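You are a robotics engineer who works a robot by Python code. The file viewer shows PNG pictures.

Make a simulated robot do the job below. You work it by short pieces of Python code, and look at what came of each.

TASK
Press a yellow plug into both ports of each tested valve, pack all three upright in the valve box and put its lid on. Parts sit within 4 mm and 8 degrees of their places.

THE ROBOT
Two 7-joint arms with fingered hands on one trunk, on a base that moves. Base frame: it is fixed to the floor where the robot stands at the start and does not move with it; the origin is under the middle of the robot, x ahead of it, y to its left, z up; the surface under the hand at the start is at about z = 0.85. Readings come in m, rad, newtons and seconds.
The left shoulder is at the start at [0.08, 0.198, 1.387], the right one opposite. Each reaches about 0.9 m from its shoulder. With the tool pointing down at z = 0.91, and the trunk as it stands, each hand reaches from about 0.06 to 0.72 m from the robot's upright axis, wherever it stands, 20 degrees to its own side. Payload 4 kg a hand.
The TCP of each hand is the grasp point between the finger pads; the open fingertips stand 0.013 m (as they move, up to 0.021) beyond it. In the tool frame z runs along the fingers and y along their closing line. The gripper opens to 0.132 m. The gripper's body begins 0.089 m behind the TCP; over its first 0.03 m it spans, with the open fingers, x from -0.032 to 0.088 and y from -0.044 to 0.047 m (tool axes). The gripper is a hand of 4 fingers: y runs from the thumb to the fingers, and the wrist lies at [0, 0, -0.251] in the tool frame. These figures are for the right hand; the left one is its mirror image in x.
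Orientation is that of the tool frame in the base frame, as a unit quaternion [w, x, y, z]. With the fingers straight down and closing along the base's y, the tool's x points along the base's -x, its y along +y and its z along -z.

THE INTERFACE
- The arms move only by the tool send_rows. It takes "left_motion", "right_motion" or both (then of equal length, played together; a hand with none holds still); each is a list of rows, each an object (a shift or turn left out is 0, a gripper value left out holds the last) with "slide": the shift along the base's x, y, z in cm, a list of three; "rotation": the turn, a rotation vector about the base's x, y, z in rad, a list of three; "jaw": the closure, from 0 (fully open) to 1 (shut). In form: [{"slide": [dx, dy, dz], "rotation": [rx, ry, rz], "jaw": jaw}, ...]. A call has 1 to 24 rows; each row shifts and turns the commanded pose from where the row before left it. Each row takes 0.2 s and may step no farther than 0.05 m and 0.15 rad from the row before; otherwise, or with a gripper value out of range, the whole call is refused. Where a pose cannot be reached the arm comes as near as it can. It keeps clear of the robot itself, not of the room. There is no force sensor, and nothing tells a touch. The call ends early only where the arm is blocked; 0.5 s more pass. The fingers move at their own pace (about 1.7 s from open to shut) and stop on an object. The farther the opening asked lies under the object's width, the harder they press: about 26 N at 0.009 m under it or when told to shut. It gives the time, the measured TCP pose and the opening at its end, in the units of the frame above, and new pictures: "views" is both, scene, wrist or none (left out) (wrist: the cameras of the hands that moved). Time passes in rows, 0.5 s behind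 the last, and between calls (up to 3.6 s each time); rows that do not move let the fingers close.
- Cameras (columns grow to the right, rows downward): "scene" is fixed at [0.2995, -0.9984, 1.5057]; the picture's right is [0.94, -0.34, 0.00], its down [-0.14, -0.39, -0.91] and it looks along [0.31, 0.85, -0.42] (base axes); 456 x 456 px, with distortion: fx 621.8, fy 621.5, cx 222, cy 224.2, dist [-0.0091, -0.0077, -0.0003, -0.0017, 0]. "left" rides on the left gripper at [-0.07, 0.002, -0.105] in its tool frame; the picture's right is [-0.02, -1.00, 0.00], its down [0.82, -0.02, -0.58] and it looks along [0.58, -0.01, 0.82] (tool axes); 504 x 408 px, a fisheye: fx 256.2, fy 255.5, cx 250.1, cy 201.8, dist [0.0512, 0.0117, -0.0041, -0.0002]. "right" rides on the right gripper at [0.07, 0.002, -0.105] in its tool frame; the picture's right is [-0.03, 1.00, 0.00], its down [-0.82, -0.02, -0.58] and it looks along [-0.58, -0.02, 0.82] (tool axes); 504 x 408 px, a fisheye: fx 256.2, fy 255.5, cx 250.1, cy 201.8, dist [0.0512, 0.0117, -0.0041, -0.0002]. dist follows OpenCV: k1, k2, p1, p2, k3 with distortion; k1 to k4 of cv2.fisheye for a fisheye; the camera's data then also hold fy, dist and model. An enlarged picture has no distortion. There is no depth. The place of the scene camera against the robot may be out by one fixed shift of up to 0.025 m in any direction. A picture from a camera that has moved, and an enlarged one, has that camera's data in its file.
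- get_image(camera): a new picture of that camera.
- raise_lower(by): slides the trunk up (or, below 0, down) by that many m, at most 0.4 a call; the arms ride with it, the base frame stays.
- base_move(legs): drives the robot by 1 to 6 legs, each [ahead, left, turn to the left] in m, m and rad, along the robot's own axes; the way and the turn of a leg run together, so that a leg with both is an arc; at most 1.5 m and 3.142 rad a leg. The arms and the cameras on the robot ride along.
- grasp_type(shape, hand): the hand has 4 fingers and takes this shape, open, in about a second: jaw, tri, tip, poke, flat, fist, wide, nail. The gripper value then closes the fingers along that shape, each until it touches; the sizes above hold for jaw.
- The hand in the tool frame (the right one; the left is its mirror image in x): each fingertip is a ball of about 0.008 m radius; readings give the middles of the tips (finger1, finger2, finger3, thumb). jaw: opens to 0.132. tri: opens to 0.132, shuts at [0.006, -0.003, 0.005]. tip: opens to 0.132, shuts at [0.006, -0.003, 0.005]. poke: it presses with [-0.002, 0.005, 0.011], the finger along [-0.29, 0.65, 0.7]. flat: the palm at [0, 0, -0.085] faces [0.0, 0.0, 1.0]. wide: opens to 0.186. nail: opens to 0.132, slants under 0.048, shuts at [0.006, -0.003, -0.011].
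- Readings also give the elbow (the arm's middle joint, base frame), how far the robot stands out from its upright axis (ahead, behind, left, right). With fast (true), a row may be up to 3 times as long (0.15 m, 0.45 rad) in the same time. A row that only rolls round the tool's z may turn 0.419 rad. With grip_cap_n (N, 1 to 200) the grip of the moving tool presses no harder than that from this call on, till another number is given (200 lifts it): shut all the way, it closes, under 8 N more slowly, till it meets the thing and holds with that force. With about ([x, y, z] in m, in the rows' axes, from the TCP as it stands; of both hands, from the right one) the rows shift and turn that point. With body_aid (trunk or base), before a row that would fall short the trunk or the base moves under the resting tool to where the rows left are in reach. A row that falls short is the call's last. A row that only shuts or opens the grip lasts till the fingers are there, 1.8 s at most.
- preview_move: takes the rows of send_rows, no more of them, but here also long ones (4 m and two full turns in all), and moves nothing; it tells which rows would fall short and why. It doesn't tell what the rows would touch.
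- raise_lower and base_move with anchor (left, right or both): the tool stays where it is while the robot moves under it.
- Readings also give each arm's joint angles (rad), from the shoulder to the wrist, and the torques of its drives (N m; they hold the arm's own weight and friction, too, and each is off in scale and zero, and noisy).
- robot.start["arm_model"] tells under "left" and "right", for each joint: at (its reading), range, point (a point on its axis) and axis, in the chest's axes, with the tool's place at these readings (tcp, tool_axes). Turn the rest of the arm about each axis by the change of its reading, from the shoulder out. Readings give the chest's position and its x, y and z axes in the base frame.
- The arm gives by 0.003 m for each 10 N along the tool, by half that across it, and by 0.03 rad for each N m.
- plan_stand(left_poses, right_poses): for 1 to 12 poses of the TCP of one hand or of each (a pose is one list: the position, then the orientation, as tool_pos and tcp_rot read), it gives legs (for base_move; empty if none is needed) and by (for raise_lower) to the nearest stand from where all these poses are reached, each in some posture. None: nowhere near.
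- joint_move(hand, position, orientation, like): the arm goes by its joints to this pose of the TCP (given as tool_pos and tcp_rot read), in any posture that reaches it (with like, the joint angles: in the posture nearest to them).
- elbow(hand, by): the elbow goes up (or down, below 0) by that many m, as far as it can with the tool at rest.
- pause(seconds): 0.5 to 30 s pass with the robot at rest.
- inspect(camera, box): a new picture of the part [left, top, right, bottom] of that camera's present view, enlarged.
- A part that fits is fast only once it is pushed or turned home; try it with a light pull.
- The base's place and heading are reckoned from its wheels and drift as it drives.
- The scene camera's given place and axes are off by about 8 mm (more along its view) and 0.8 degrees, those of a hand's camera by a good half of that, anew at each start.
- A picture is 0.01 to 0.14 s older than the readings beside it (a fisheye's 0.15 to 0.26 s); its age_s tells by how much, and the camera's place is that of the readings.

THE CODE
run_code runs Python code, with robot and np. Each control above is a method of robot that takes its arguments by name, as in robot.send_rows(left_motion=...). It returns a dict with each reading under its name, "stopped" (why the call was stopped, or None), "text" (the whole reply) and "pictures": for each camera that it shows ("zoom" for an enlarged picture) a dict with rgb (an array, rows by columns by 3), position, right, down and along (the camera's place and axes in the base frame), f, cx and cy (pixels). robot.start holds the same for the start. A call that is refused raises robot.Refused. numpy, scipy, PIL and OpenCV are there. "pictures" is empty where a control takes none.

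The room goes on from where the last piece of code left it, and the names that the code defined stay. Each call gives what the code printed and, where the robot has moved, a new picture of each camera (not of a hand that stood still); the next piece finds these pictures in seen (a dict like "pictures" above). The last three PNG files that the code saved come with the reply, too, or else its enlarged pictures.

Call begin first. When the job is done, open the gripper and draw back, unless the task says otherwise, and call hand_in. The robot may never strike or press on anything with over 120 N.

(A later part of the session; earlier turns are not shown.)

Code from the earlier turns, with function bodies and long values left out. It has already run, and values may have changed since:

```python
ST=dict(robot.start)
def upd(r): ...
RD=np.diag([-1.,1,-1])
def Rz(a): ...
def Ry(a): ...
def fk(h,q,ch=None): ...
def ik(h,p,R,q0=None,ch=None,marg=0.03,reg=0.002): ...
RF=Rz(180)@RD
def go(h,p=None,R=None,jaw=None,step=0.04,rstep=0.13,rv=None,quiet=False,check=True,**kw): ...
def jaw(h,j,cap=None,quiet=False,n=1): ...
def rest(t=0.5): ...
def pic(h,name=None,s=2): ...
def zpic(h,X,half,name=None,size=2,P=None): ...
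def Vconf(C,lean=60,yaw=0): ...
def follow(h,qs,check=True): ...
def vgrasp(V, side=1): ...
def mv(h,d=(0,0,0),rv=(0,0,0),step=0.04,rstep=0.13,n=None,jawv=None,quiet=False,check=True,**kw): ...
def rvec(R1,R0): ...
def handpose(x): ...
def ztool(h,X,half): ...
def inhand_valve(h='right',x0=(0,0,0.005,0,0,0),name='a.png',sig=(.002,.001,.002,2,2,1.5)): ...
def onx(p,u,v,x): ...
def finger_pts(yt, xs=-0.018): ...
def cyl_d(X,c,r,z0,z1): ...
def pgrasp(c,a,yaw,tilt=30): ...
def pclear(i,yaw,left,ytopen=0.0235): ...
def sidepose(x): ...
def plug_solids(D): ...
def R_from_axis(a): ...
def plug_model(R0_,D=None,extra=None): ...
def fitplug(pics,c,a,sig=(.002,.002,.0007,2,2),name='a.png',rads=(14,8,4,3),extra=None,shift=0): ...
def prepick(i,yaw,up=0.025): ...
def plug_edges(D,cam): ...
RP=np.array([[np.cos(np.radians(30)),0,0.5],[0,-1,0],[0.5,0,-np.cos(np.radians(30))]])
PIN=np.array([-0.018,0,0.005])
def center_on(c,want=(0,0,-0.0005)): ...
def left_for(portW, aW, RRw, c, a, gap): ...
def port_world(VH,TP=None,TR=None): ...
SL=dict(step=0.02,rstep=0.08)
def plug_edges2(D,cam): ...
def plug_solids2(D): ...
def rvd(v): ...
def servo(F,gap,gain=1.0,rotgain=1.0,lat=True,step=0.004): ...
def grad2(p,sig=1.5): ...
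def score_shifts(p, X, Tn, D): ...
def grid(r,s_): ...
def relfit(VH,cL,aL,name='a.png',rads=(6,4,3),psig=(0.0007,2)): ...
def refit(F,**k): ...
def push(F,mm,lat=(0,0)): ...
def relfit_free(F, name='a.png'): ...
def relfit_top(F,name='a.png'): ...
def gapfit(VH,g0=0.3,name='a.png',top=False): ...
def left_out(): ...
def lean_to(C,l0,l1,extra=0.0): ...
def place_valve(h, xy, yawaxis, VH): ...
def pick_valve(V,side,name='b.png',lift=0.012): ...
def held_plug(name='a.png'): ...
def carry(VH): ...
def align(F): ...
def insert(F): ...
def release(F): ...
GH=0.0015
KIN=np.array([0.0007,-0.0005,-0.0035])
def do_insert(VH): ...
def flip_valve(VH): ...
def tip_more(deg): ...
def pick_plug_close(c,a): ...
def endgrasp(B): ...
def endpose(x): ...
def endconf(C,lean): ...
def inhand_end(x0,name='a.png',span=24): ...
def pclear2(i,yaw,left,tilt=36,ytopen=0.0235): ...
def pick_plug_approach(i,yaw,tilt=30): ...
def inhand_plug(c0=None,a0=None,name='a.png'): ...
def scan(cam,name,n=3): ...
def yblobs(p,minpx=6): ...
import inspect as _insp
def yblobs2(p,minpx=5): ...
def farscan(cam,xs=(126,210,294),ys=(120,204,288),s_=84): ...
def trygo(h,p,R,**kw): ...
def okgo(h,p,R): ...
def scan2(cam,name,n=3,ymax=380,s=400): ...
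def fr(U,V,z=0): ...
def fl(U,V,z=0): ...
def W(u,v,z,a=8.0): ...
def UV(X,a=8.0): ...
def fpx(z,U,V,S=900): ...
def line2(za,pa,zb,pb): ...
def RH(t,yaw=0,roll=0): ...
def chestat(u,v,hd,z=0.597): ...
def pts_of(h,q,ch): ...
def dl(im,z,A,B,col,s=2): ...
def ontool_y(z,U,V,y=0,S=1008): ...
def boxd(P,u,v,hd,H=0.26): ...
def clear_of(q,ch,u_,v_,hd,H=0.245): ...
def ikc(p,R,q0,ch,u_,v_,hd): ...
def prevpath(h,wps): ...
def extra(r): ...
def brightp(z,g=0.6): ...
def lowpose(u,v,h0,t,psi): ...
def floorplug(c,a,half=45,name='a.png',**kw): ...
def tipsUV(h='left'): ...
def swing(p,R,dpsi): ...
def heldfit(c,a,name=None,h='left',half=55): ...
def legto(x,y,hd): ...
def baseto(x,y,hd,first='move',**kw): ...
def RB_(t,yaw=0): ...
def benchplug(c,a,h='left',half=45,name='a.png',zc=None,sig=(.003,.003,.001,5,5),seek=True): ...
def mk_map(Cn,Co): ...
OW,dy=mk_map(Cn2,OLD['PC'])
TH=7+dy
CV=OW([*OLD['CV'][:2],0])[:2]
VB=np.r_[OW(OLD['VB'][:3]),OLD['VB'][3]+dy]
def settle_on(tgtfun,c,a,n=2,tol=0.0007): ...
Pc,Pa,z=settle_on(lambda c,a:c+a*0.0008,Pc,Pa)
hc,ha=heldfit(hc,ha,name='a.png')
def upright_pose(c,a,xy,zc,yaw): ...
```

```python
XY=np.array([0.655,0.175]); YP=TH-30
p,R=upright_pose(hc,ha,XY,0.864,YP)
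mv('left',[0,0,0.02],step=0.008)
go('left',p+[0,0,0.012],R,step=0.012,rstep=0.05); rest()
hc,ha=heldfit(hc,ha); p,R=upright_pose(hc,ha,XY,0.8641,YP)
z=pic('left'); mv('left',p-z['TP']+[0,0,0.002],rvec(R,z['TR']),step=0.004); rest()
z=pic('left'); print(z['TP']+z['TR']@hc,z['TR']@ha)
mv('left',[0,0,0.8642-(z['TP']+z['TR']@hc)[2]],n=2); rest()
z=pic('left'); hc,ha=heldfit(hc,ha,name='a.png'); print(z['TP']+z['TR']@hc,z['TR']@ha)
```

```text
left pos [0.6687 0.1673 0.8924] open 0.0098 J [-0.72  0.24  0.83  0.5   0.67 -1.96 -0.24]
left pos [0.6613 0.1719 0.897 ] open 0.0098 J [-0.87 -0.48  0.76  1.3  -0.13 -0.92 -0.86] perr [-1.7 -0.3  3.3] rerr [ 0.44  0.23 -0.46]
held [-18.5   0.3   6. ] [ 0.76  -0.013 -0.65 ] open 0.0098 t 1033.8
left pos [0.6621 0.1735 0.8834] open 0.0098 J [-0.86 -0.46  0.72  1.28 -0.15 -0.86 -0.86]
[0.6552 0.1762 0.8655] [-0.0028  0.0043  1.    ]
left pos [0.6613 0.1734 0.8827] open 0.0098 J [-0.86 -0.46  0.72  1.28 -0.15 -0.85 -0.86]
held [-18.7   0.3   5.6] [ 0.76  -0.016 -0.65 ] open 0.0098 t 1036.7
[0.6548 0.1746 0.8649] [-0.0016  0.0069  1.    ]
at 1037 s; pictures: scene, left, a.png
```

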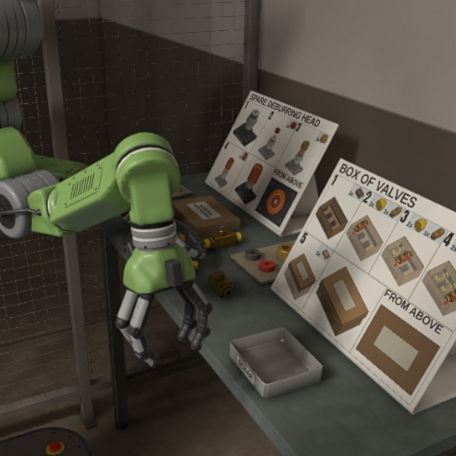

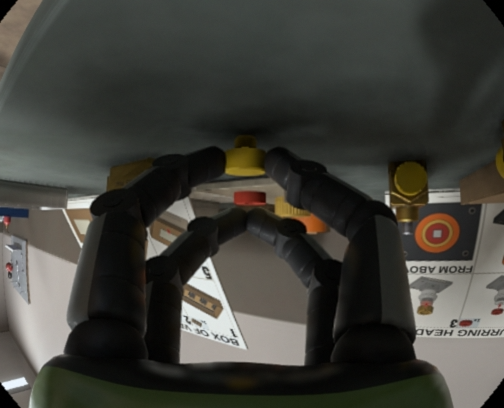

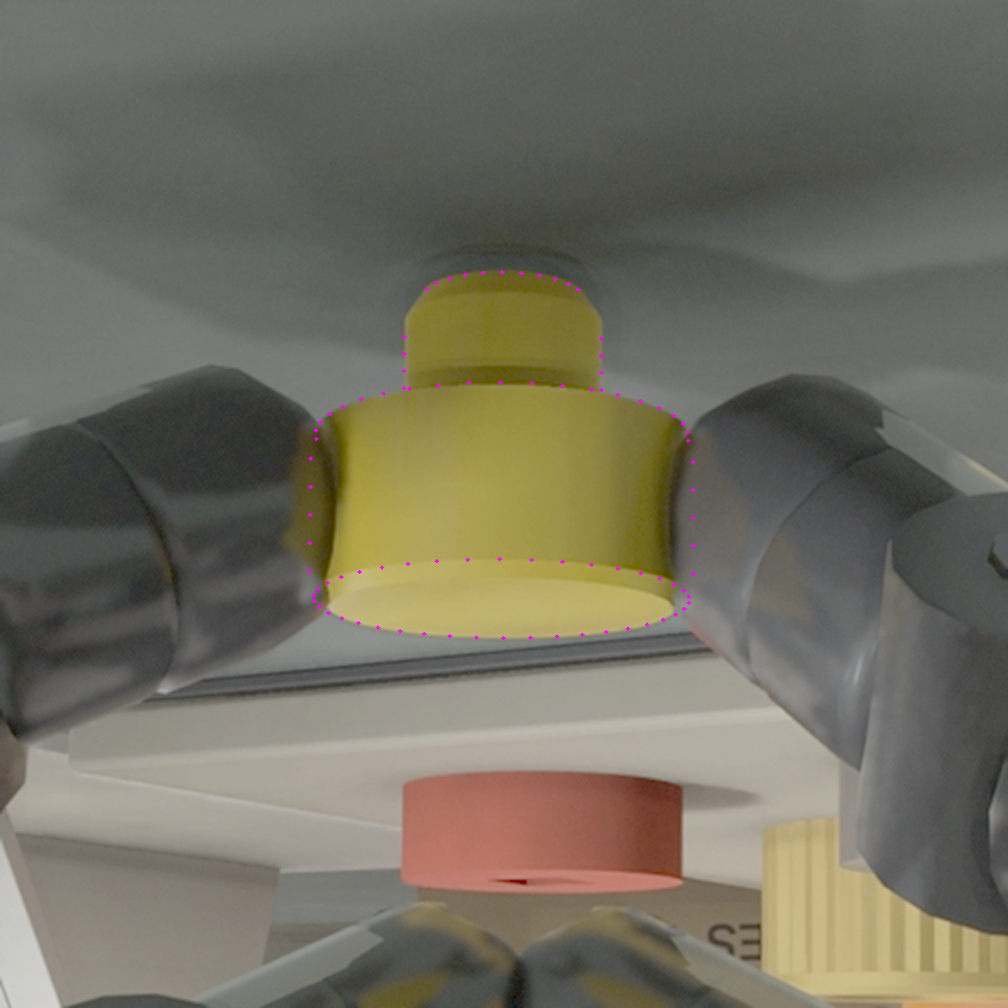

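```python
mv('left',[0,0,-0.0012],n=2); rest()
z=pic('left'); hc,ha=heldfit(hc,ha); print(z['TP']+z['TR']@hc)
jaw('left',1,cap=2,n=3); jaw('left',0.755,cap=2,n=6); rest()
hc,ha=heldfit(hc,ha,name='a.png'); z=pic('left'); Pc,Pa=z['TP']+z['TR']@hc,z['TR']@ha; print(Pc,Pa)
```

```text
left pos [0.6617 0.1721 0.8812] open 0.0098 J [-0.86 -0.46  0.72  1.27 -0.16 -0.85 -0.86]
held [-18.7   0.2   5.3] [ 0.745 -0.013 -0.667] open 0.0098 t 1037.8
[0.6548 0.175  0.8632]
jaw 1 0.0098 [[-0.0181, 0.0175, 0.0047], [0.0176, 0.0054, 0.0052], [0.0179, -0.0078, 0.005], [-0.0185, -0.0168, 0.0067]]
jaw 0.755 0.0326 [[-0.0175, 0.024, 0.0055], [0.0186, 0.0239, 0.005], [0.0184, -0.024, 0.0064], [-0.0183, -0.0242, 0.005]]
held [-17.8   0.1   6.5] [ 0.74  -0.01  -0.673] open 0.0326 t 1041.7
[0.6563 0.1746 0.8629] [-0.0307  0.0122  0.9995]
at 1042 s; pictures: scene, left, a.png
```

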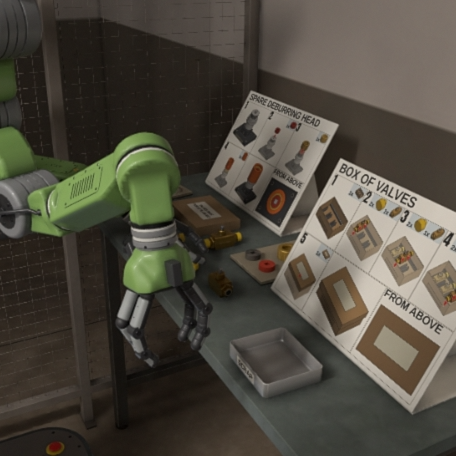

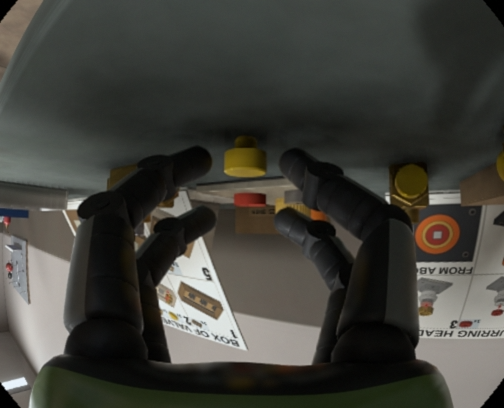

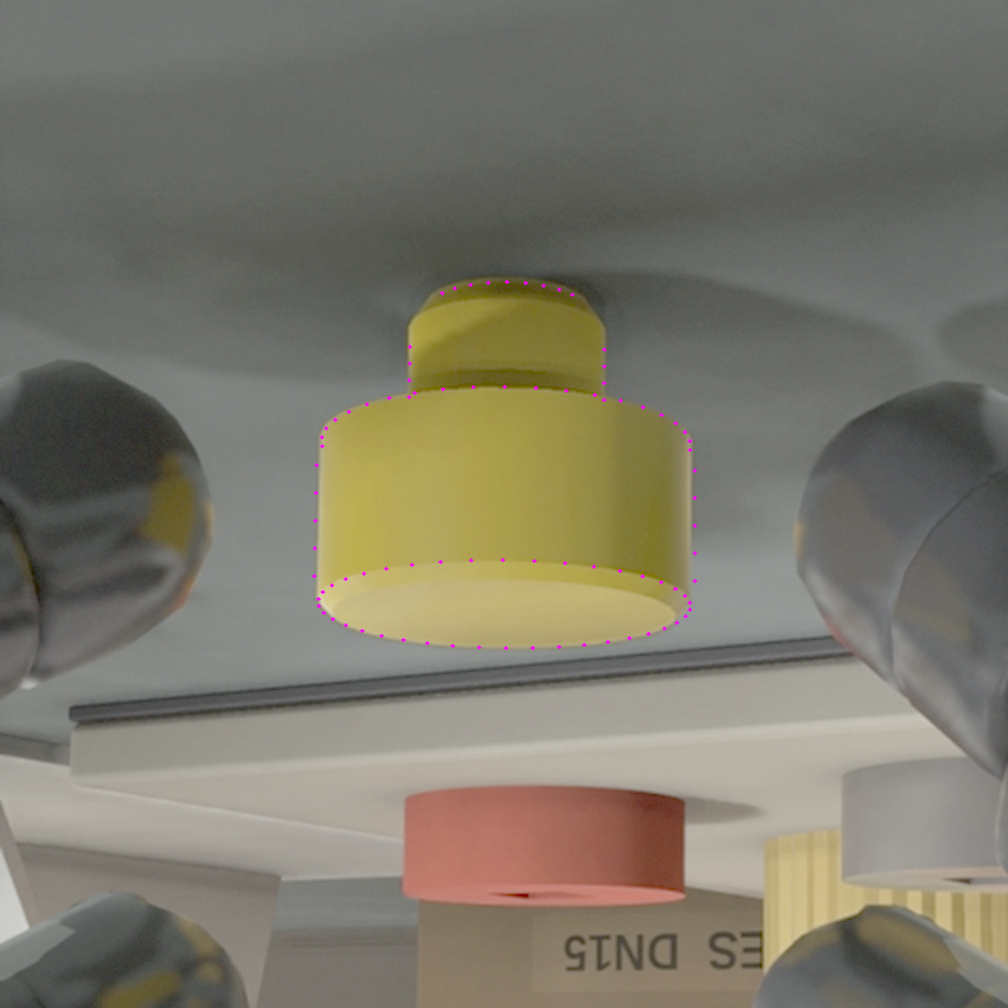

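```python
Pa=np.array([0,0,1.]); Pc[2]=0.8635
p,R=pgrasp(Pc,Pa,YP,30)
go('left',p+[0,0,0.003],R,step=0.004,rstep=0.04); rest()
z=zpic('left',Pc,50); c,a=fitplug([z],Pc,Pa,name=None,sig=(.0015,.0015,.0007,1.5,1.5))
c,a=inhand_plug(z['TR'].T@(c-z['TP']),z['TR'].T@a,name=None)
WANT=(-0.0005,0,-GH)
def centre_pinch(c,a,n=3):
    c0=PIN-RP[:,2]*GH
    for k in range(n):
        center_on(c,want=WANT); rest(); c,a=inhand_plug(c0,a,name='c.png'); e=RP.T@(c-PIN)*1000-np.array(WANT)*1000
        if abs(e[0])<0.6 and abs(e[1])<0.7 and abs(e[2])<0.6: break
    return c,a
c,a=centre_pinch(c,a)
```

```text
left pos [0.6697 0.1694 0.8791] open 0.0326 J [-0.8  -0.3   0.86  1.09  0.23 -1.34 -0.9 ] perr [ 1.1 -0.6 -2.2] rerr [ 0.15 -0.3   0.06]
n 70 med px 0.47 shifts [0. 0.]
plug [656.5603 174.1928 862.489 ] d [ 0.2385 -0.3966 -1.011 ] axis [-0.013   0.004   0.9999] dtilt [-0.2293 -0.7459] sd [0.1783 0.0771 0.1346] [0.2195 0.204 ]
n 71 med px 0.46 shifts [0. 0.]
plug [-20.8466   1.2029   7.9471] d [0.0238 0.0275 0.1076] axis [ 0.4909 -0.0046 -0.8712] dtilt [ 0.1113 -0.0007] sd [0.1001 0.0273 0.2109] [0.214  0.2027]
  from pinch, plug axes (mm) [-0.9917 -1.2029 -3.9756] tilt [-0.5994  0.2631]
n 70 med px 0.47 shifts [0. 0.]
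plug [-19.955   -0.0776   6.4484] d [-0.005  -0.0776 -0.1506] axis [ 0.4904 -0.0039 -0.8715] dtilt [-0.0425  0.0363] sd [0.1019 0.0261 0.2083] [0.2161 0.2097]
  from pinch, plug axes (mm) [-0.9689  0.0776 -2.2319] tilt [-0.6357  0.2207]
n 69 med px 0.51 shifts [0. 0.]
plug [-18.9572   0.406    6.1636] d [0.0928 0.106  0.1646] axis [ 0.491  -0.0049 -0.8711] dtilt [ 0.0574 -0.0434] sd [0.1052 0.0273 0.212 ] [0.2247 0.2071]
  from pinch, plug axes (mm) [-0.2472 -0.406  -1.4863] tilt [-0.5923  0.278 ]
at 1046 s; pictures: scene, left, c.png
```

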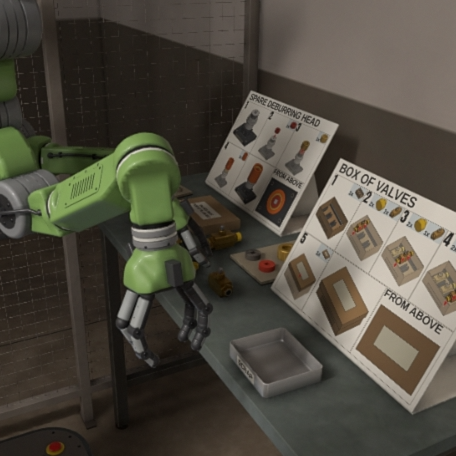

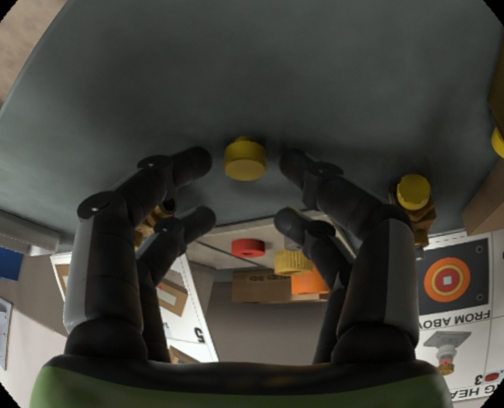

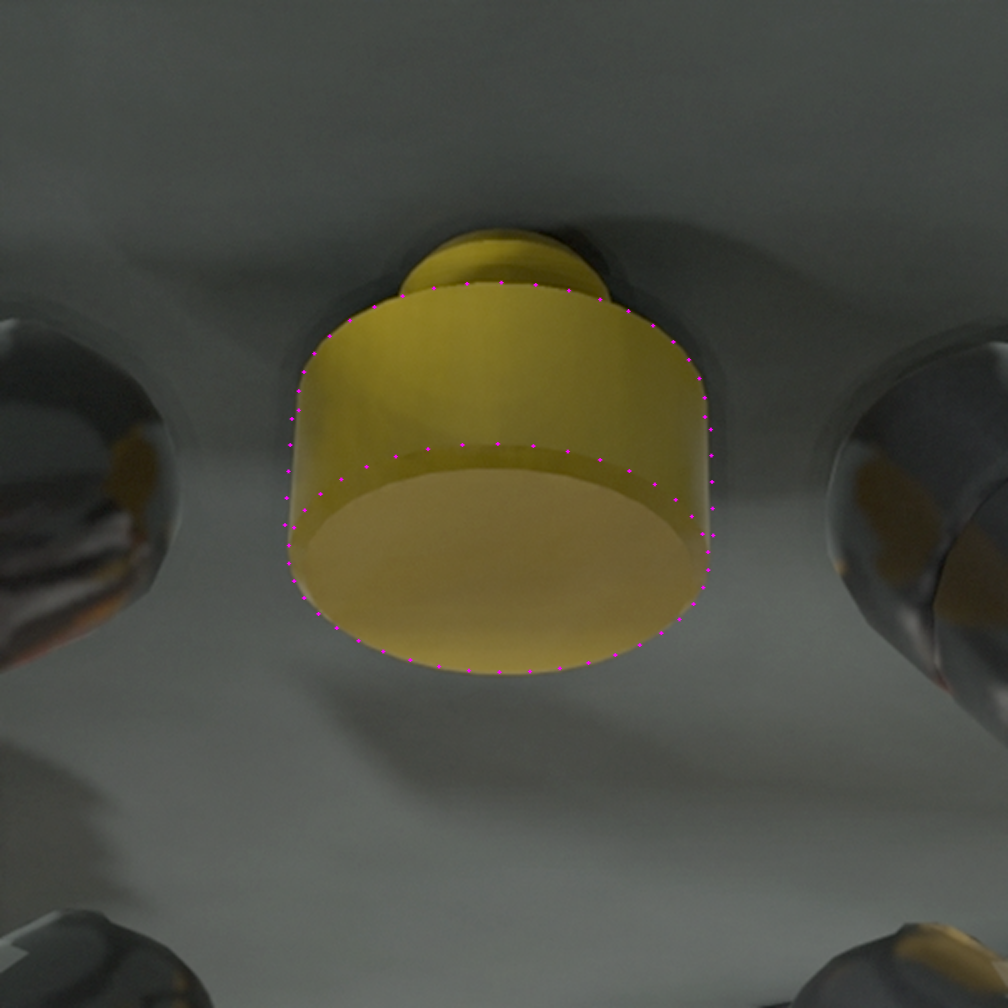

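```python
jaw('left',1,cap=4,quiet=True); jaw('left',1,cap=6,n=4); rest()
c,a=held_plug(None)
mv('left',[0,0,0.015],step=0.005,quiet=True); rest(); c,a=held_plug(None)
e=RP.T@(c-PIN)*1000
if -2<e[0]<0.8 and ST['left_opening']>0.007:
    go('left',OW([0.675,0.19,1.0]),Rz(TH-45)@RF@Ry(32),**SL)
    go('left',OW([0.68,0.30,1.02]),Rz(TH-90)@RF@Ry(42),**SL); rest(); c,a=held_plug('a.png')
print(SL)
```

```text
jaw 1 0.0118 [[-0.0178, 0.017, 0.0047], [0.0178, 0.0068, 0.005], [0.0177, -0.0042, 0.0055], [-0.0179, -0.0153, 0.0059]]
n 76 med px 0.45 shifts [0. 0.]
held plug from pinch (mm) [-0.29  0.05 -0.03] tilt [1.  0.1]
n 76 med px 0.47 shifts [0. 0.]
held plug from pinch (mm) [-0.18  0.05 -0.14] tilt [1.1 0.1]
left pos [0.6656 0.2169 0.9986] open 0.0118 J [-0.6  -0.49  1.13  1.32  0.62 -1.7  -1.24] perr [ 0.   1.8 -1.4] rerr [0.21 0.39 0.06]
left pos [0.6667 0.3241 1.0202] open 0.0118 J [-0.03 -0.3   1.13  1.06  1.56 -2.24 -2.1 ] perr [ 1.1 -1.1  0.2] rerr [-0.01  0.3   0.01]
n 73 med px 0.52 shifts [0. 0.]
held plug from pinch (mm) [ 0.06  0.11 -0.34] tilt [ 0.9 -0.3]
{'step': 0.02, 'rstep': 0.08}
at 1056 s; pictures: scene, left, a.png
```

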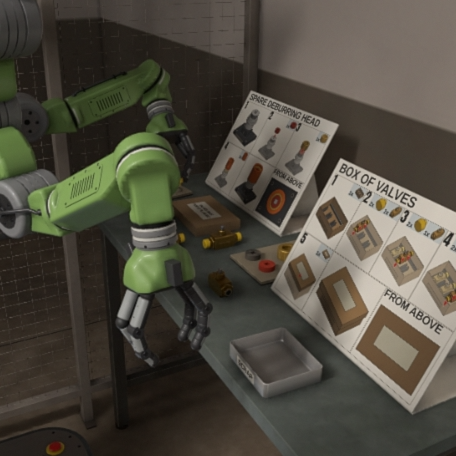

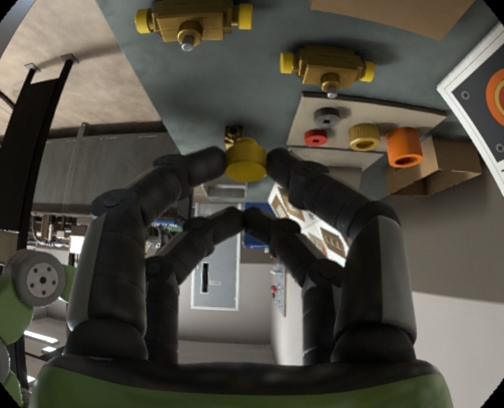

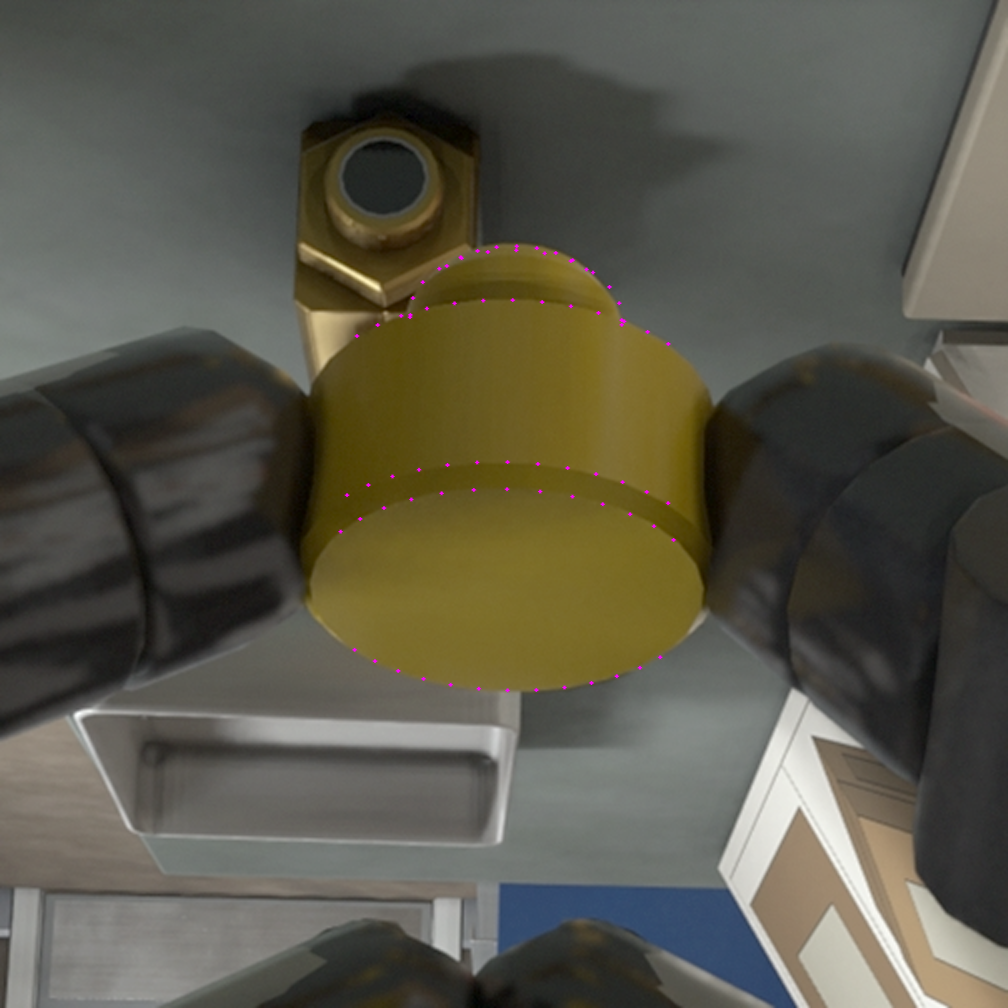

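```python
jaw('right',0.6,cap=200,n=2)
go('right',[0.64,-0.05,0.99],Rz(TH-90)@RD@Ry(-3),step=0.03)
q0=np.array(ST['right_joint angles'])
for lean in (0,20,40,60):
    p_,R_,_,_=Vconf([*CV,0.885+lean/60*0.018],lean); q0,e=ik('right',p_,R_,q0); print(lean,np.round(q0,2),round(e,4))
VH=pick_valve(VB,1)
print(ST['right_opening'],ST['right_joint angles'])
```

```text
jaw 0.6 0.0526 [[0.0176, 0.0343, 0.0051], [-0.0188, 0.0336, 0.0052], [-0.0175, -0.034, 0.0055], [0.0179, -0.034, 0.0049]]
right pos [ 0.6393 -0.0509  0.9908] open 0.0527 J [ 0.42 -0.61  1.33  1.27  1.   -2.6   0.62] perr [-0.7 -0.9  0.8] rerr [-0.12  0.41  0.04]
0 [ 0.09 -0.37  1.02  1.1   0.76 -2.18  0.68] 0.0
20 [ 0.32 -0.31  1.04  0.97  1.15 -2.25  0.56] 0.0
40 [ 0.49 -0.17  0.98  0.73  1.51 -2.35  0.48] 0.0
60 [ 0.61  0.09  0.79  0.42  1.83 -2.47  0.41] 0.0
n 158 med px 0.54 shifts [0. 0.]
valve [ 0.6863  0.074   0.867  99.4026] d [-0.5903 -1.8752  0.3947]
jaw 1 0.0233 [[0.0182, 0.0186, 0.0038], [-0.0177, 0.0189, 0.0055], [-0.0184, -0.0178, 0.0049], [0.0193, -0.0179, 0.0038]]
right pos [0.6864 0.0751 0.8832] open 0.0234 J [ 0.09 -0.39  1.03  1.1   0.76 -2.16  0.67]
n 159 med px 0.51 shifts [0. 0.]
in hand [0.1524 1.0204 3.1051] [0.3012 0.7089 0.4638] sd [0.0629 0.0506 0.0929] [0.1302 0.1227 0.0897]
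0.0234 [0.094, -0.387, 1.031, 1.1, 0.756, -2.164, 0.674]
at 1068 s; pictures: scene, right, b.png, a.png
```

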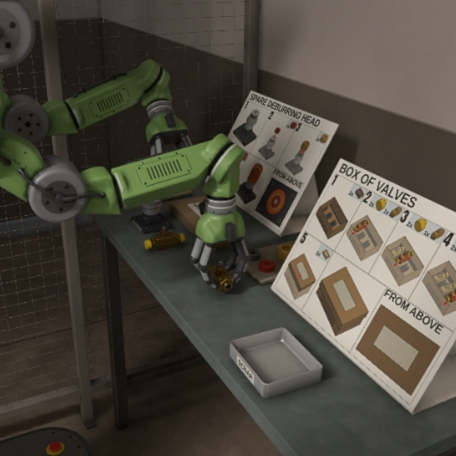

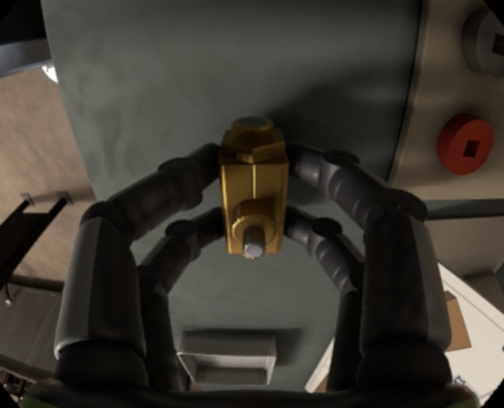

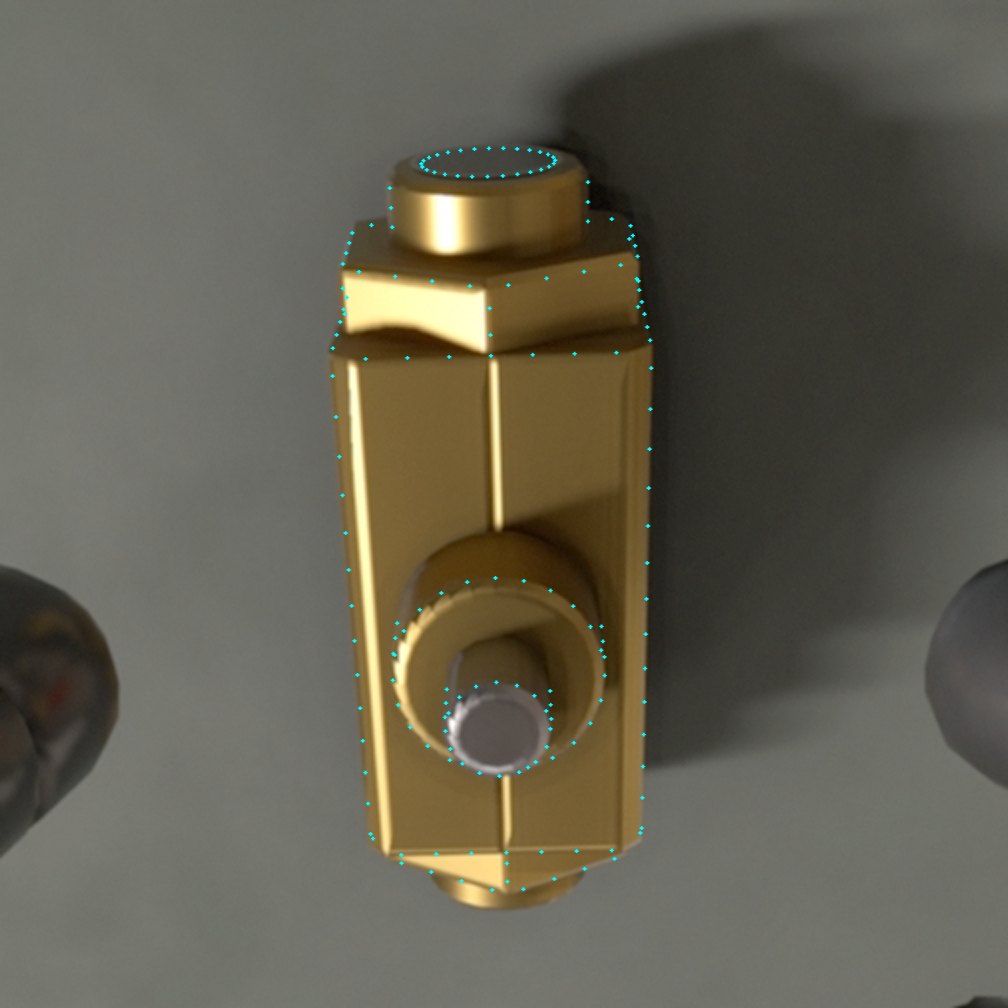

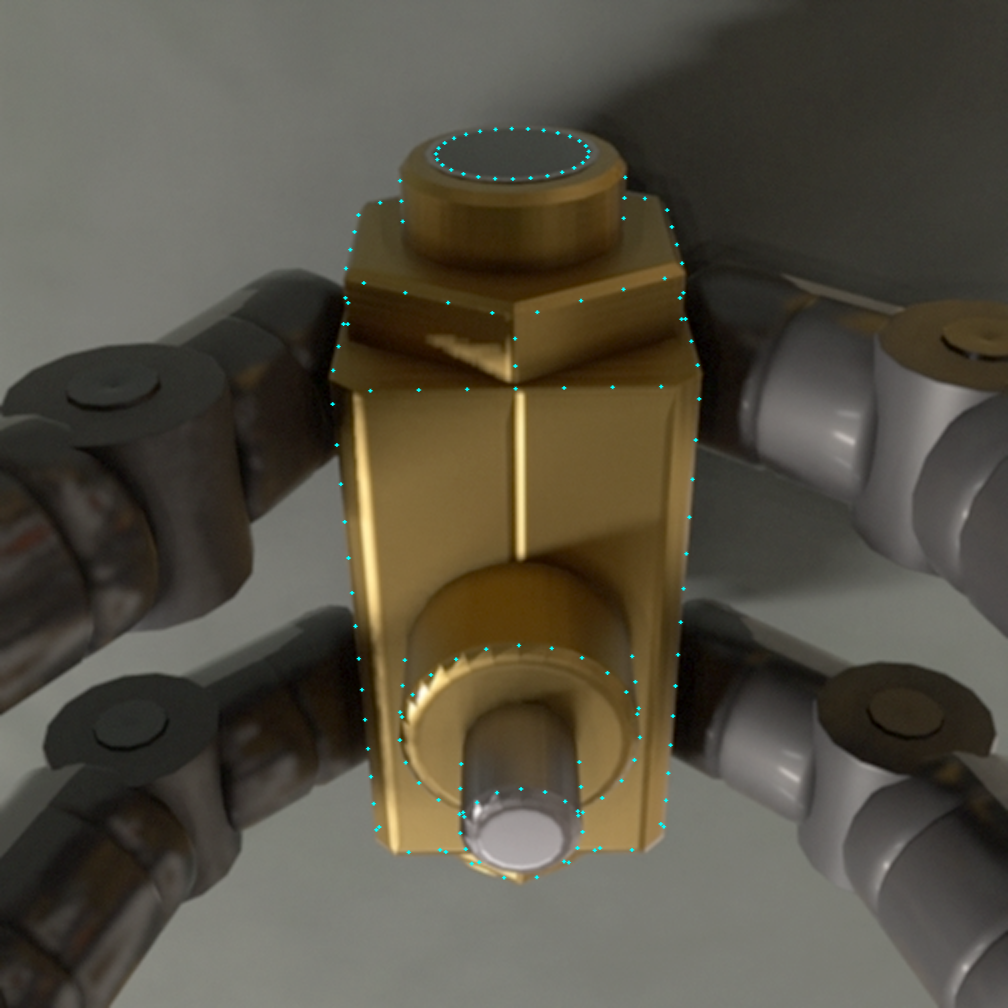

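```python
p_,R_,_,_=Vconf([*CV,0.8785],0); go('right',p_,R_,step=0.01,rstep=0.05)
lean_to(CV,0,60,0.005); rest(); VH=inhand_valve(x0=VH,name=None)
c,a=held_plug('a.png')
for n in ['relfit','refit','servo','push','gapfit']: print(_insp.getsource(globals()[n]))
def lever(h,X,d):
    q=np.array(ST[h+'_joint angles']); p0,R0=fk(h,q); xt=R0.T@(X-p0); out=[]
    for i in range(7):
        q2=q.copy(); q2[i]+=1e-4; p1,R1=fk(h,q2); out.append(((p1+R1@xt)-X)@d/1e-4)
    return np.array(out)
pw,aw=port_world(VH); print(lever('right',pw,aw),ST['right_joint torques'],KIN)
```

```text
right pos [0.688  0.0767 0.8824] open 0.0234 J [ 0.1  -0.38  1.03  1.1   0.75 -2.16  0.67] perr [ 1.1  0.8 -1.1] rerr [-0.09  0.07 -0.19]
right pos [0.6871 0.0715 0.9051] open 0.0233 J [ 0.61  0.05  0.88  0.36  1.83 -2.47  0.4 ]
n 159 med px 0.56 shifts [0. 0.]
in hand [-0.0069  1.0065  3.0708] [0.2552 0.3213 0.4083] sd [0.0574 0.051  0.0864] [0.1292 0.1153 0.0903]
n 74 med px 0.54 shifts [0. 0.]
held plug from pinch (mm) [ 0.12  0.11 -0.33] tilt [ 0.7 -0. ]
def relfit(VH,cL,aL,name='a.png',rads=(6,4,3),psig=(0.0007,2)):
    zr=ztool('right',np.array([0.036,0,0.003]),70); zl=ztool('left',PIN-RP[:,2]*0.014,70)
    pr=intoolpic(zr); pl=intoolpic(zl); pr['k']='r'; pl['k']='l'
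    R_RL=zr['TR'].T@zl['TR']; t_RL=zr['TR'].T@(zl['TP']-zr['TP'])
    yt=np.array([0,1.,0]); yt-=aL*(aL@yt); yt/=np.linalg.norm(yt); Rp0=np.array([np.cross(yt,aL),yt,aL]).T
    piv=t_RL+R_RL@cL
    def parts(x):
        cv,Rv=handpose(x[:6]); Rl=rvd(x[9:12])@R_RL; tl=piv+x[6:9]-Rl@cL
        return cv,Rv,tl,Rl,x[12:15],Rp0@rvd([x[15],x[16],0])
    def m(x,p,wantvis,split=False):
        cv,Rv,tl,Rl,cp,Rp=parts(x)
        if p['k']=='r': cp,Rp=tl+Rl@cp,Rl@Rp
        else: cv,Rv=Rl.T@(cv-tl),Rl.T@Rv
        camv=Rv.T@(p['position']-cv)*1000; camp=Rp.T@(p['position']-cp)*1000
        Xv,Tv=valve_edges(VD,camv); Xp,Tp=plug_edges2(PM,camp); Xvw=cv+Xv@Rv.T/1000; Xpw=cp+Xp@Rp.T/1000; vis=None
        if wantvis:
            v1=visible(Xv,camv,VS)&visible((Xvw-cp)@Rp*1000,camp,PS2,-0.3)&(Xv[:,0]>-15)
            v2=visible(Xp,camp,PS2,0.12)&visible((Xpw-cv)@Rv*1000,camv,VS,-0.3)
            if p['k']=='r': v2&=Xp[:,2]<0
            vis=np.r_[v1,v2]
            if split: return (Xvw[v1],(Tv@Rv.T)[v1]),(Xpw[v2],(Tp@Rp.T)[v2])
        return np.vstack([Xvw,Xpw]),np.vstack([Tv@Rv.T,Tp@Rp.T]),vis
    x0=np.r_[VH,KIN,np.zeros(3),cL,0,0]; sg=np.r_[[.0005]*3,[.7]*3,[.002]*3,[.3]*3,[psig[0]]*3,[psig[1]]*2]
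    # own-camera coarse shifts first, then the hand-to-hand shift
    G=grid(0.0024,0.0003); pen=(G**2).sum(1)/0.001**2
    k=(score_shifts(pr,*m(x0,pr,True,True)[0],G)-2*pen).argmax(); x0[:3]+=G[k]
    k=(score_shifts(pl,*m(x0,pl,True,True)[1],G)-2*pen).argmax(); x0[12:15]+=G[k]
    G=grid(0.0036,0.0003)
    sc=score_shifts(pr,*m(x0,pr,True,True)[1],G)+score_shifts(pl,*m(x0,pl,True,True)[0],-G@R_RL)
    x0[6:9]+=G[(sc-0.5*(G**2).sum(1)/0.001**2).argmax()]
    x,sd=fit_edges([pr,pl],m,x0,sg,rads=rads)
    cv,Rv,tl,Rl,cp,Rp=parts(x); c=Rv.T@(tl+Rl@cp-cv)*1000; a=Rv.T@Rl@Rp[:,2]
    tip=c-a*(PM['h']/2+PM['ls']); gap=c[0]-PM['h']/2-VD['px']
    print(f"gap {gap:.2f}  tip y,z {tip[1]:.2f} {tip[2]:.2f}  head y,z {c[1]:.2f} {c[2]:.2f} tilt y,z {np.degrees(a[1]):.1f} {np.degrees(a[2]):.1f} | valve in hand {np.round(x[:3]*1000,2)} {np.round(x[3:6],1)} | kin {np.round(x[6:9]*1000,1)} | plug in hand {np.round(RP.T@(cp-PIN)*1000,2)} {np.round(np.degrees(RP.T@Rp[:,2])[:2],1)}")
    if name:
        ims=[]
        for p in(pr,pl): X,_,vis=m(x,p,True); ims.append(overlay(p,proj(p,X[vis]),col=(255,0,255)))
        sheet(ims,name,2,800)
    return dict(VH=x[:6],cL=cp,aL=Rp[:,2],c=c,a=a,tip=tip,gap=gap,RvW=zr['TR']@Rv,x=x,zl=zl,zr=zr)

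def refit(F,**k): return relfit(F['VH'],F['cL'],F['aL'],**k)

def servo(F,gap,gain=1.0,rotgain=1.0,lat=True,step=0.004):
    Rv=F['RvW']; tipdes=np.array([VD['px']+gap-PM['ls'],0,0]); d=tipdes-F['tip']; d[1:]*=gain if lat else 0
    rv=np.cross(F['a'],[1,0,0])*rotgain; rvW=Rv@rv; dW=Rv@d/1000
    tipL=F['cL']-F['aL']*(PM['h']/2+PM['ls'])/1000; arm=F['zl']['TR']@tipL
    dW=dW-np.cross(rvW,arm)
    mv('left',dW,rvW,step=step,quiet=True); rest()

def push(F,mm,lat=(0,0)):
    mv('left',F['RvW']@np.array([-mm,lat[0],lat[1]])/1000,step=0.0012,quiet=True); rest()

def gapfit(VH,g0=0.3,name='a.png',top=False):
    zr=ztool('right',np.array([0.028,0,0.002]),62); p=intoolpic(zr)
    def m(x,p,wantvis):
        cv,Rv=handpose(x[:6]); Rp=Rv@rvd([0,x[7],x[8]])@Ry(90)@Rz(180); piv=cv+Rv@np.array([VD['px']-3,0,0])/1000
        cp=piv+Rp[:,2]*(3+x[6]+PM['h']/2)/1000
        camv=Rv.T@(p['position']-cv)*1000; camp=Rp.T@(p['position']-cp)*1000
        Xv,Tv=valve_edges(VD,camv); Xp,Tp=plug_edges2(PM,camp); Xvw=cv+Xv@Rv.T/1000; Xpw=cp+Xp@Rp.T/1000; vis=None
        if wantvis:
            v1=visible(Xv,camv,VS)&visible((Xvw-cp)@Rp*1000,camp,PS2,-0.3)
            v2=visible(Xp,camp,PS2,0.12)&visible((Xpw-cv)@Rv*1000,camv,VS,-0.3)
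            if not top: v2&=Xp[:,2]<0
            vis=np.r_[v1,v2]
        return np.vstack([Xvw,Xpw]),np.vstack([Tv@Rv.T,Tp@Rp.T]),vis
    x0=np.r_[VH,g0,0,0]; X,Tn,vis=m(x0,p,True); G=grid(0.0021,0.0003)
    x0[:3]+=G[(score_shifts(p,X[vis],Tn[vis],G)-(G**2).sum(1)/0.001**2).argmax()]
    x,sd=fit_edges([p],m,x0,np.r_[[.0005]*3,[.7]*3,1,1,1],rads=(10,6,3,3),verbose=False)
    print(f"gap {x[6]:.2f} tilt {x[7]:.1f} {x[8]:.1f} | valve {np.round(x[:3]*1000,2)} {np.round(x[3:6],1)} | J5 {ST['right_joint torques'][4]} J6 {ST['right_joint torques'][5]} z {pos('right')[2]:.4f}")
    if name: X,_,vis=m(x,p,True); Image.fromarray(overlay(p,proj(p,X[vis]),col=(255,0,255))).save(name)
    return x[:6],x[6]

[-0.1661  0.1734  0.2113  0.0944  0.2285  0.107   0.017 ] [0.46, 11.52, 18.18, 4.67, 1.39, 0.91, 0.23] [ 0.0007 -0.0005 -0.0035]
at 1074 s; pictures: scene, right, a.png
```

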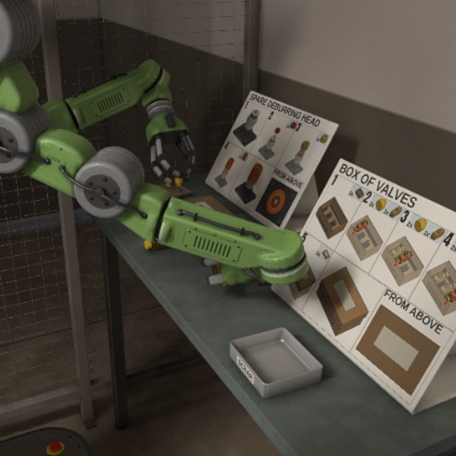

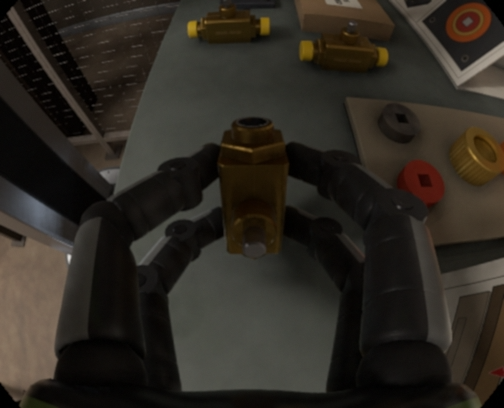

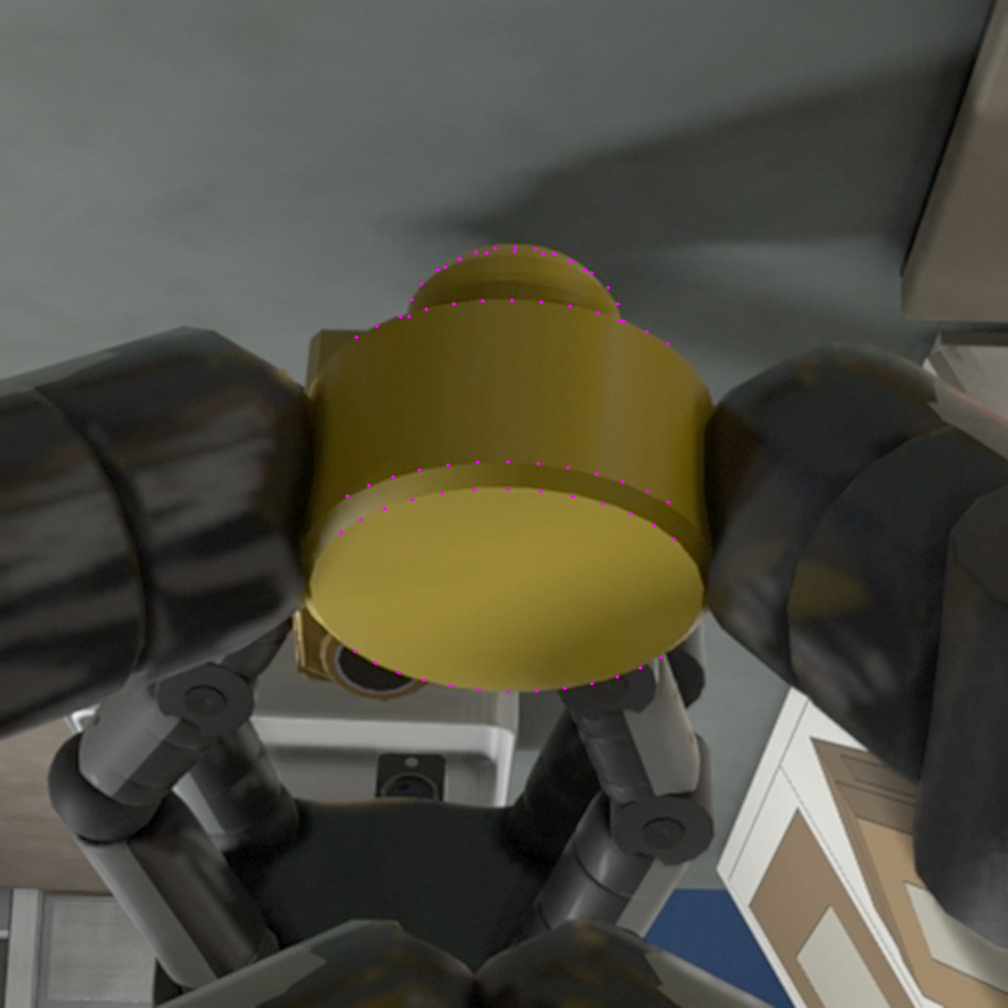

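```python
def heldok():
    c,a=held_plug(None); e=RP.T@(c-PIN)*1000
    if ST['left_opening']<0.007 or not(-2.2<e[0]<1.0): raise RuntimeError('plug badly held')
    return c,a
def carry2(VH):
    go('left',OW([0.68,0.25,1.02]),Rz(TH-90)@RF@Ry(45),quiet=True,**SL); rest()
    c,a=heldok()
    zr=pic('right'); pw,aw=port_world(VH,zr['TP'],zr['TR']); pw=pw-zr['TR']@KIN
    pL,RL=left_for(pw,aw,zr['TR'],c,a,0.04); go('left',pL,RL,quiet=True,**SL); rest(); c,a=heldok(); zl=pic('left')
    pL,RL=left_for(pw,aw,zr['TR'],c,a,0.017); mv('left',pL-zl['TP'],rvec(RL,zl['TR']),step=0.008); rest()
    return relfit(VH,c,a,name='a.png')
F=carry2(VH)
```

```text
n 75 med px 0.54 shifts [0. 0.]
held plug from pinch (mm) [ 0.25  0.14 -0.41] tilt [ 0.5 -0.3]
n 76 med px 0.41 shifts [0. 0.]
held plug from pinch (mm) [-0.27  1.29 -0.32] tilt [1.4 3.1]
left pos [0.6833 0.1021 0.9724] open 0.0119 J [-0.46 -0.15  0.77  1.02  1.38 -1.39 -2.48]
n 310 med px 0.52 shifts [0. 0. 0. 0.]
gap 17.68  tip y,z -2.29 -1.92  head y,z -1.93 -1.95 tilt y,z 1.6 -0.1 | valve in hand [0.17 0.91 2.41] [0.5 0.2 0.6] | kin [-0.2  0.2 -3.5] | plug in hand [-1.18  0.68  0.47] [1.3 1.6]
at 1080 s; pictures: scene, left, a.png
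```

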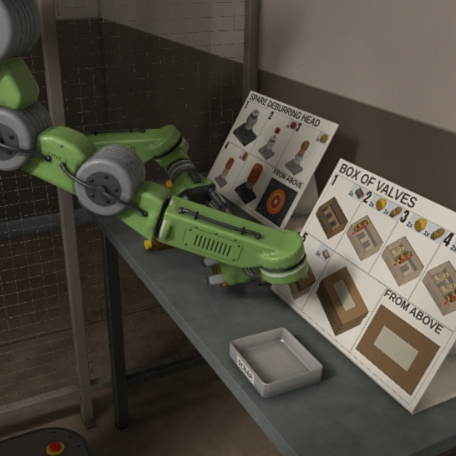

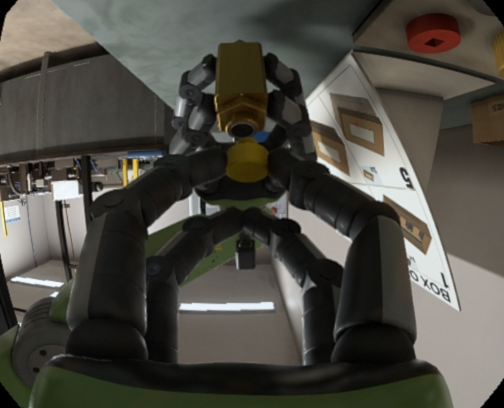

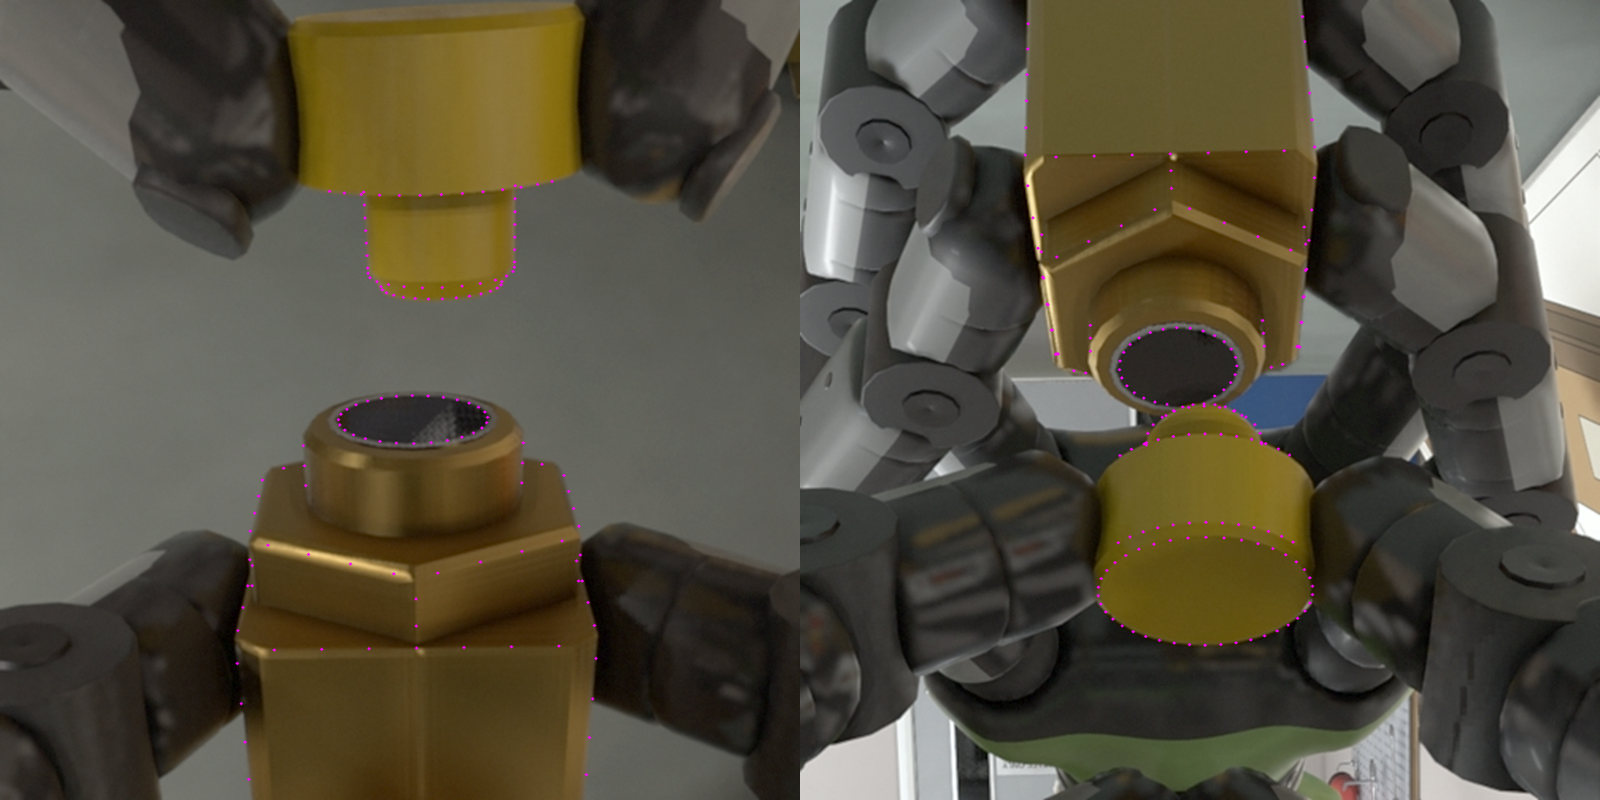

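```python
jaw('left',1,cap=200,n=3); rest()
F=refit(F,name=None,psig=(0.001,3))
F=align(F)
```

```text
jaw 1 0.0111 [[-0.0183, 0.0141, 0.0036], [0.0181, 0.0055, 0.004], [0.0187, -0.0033, 0.0051], [-0.0183, -0.0154, 0.0036]]
n 308 med px 0.53 shifts [0. 0. 0. 0.]
gap 18.23  tip y,z -2.20 -2.21  head y,z -1.79 -2.21 tilt y,z 1.8 -0.0 | valve in hand [0.14 0.93 2.48] [0.7 0.  0.5] | kin [-0.1  0.2 -3.4] | plug in hand [-1.57  0.41  1.03] [1.3 1.2]
n 297 med px 0.55 shifts [0. 0. 0. 0.]
gap 10.31  tip y,z -0.44 -0.63  head y,z -0.38 -0.75 tilt y,z 0.3 -0.5 | valve in hand [0.14 0.93 2.83] [0.6 0.4 0.4] | kin [ 0.8 -0.  -2.7] | plug in hand [-1.52  0.39  1.  ] [1.2 1.3]
n 293 med px 0.51 shifts [0. 0. 0. 0.]
gap 8.67  tip y,z -0.25 0.37  head y,z -0.18 0.23 tilt y,z 0.3 -0.6 | valve in hand [0.26 0.97 2.46] [0.6 0.3 0.4] | kin [ 0.1  0.  -3. ] | plug in hand [-1.4   0.38  0.92] [1.2 1.2]
at 1083 s; pictures: scene, left, a.png
```

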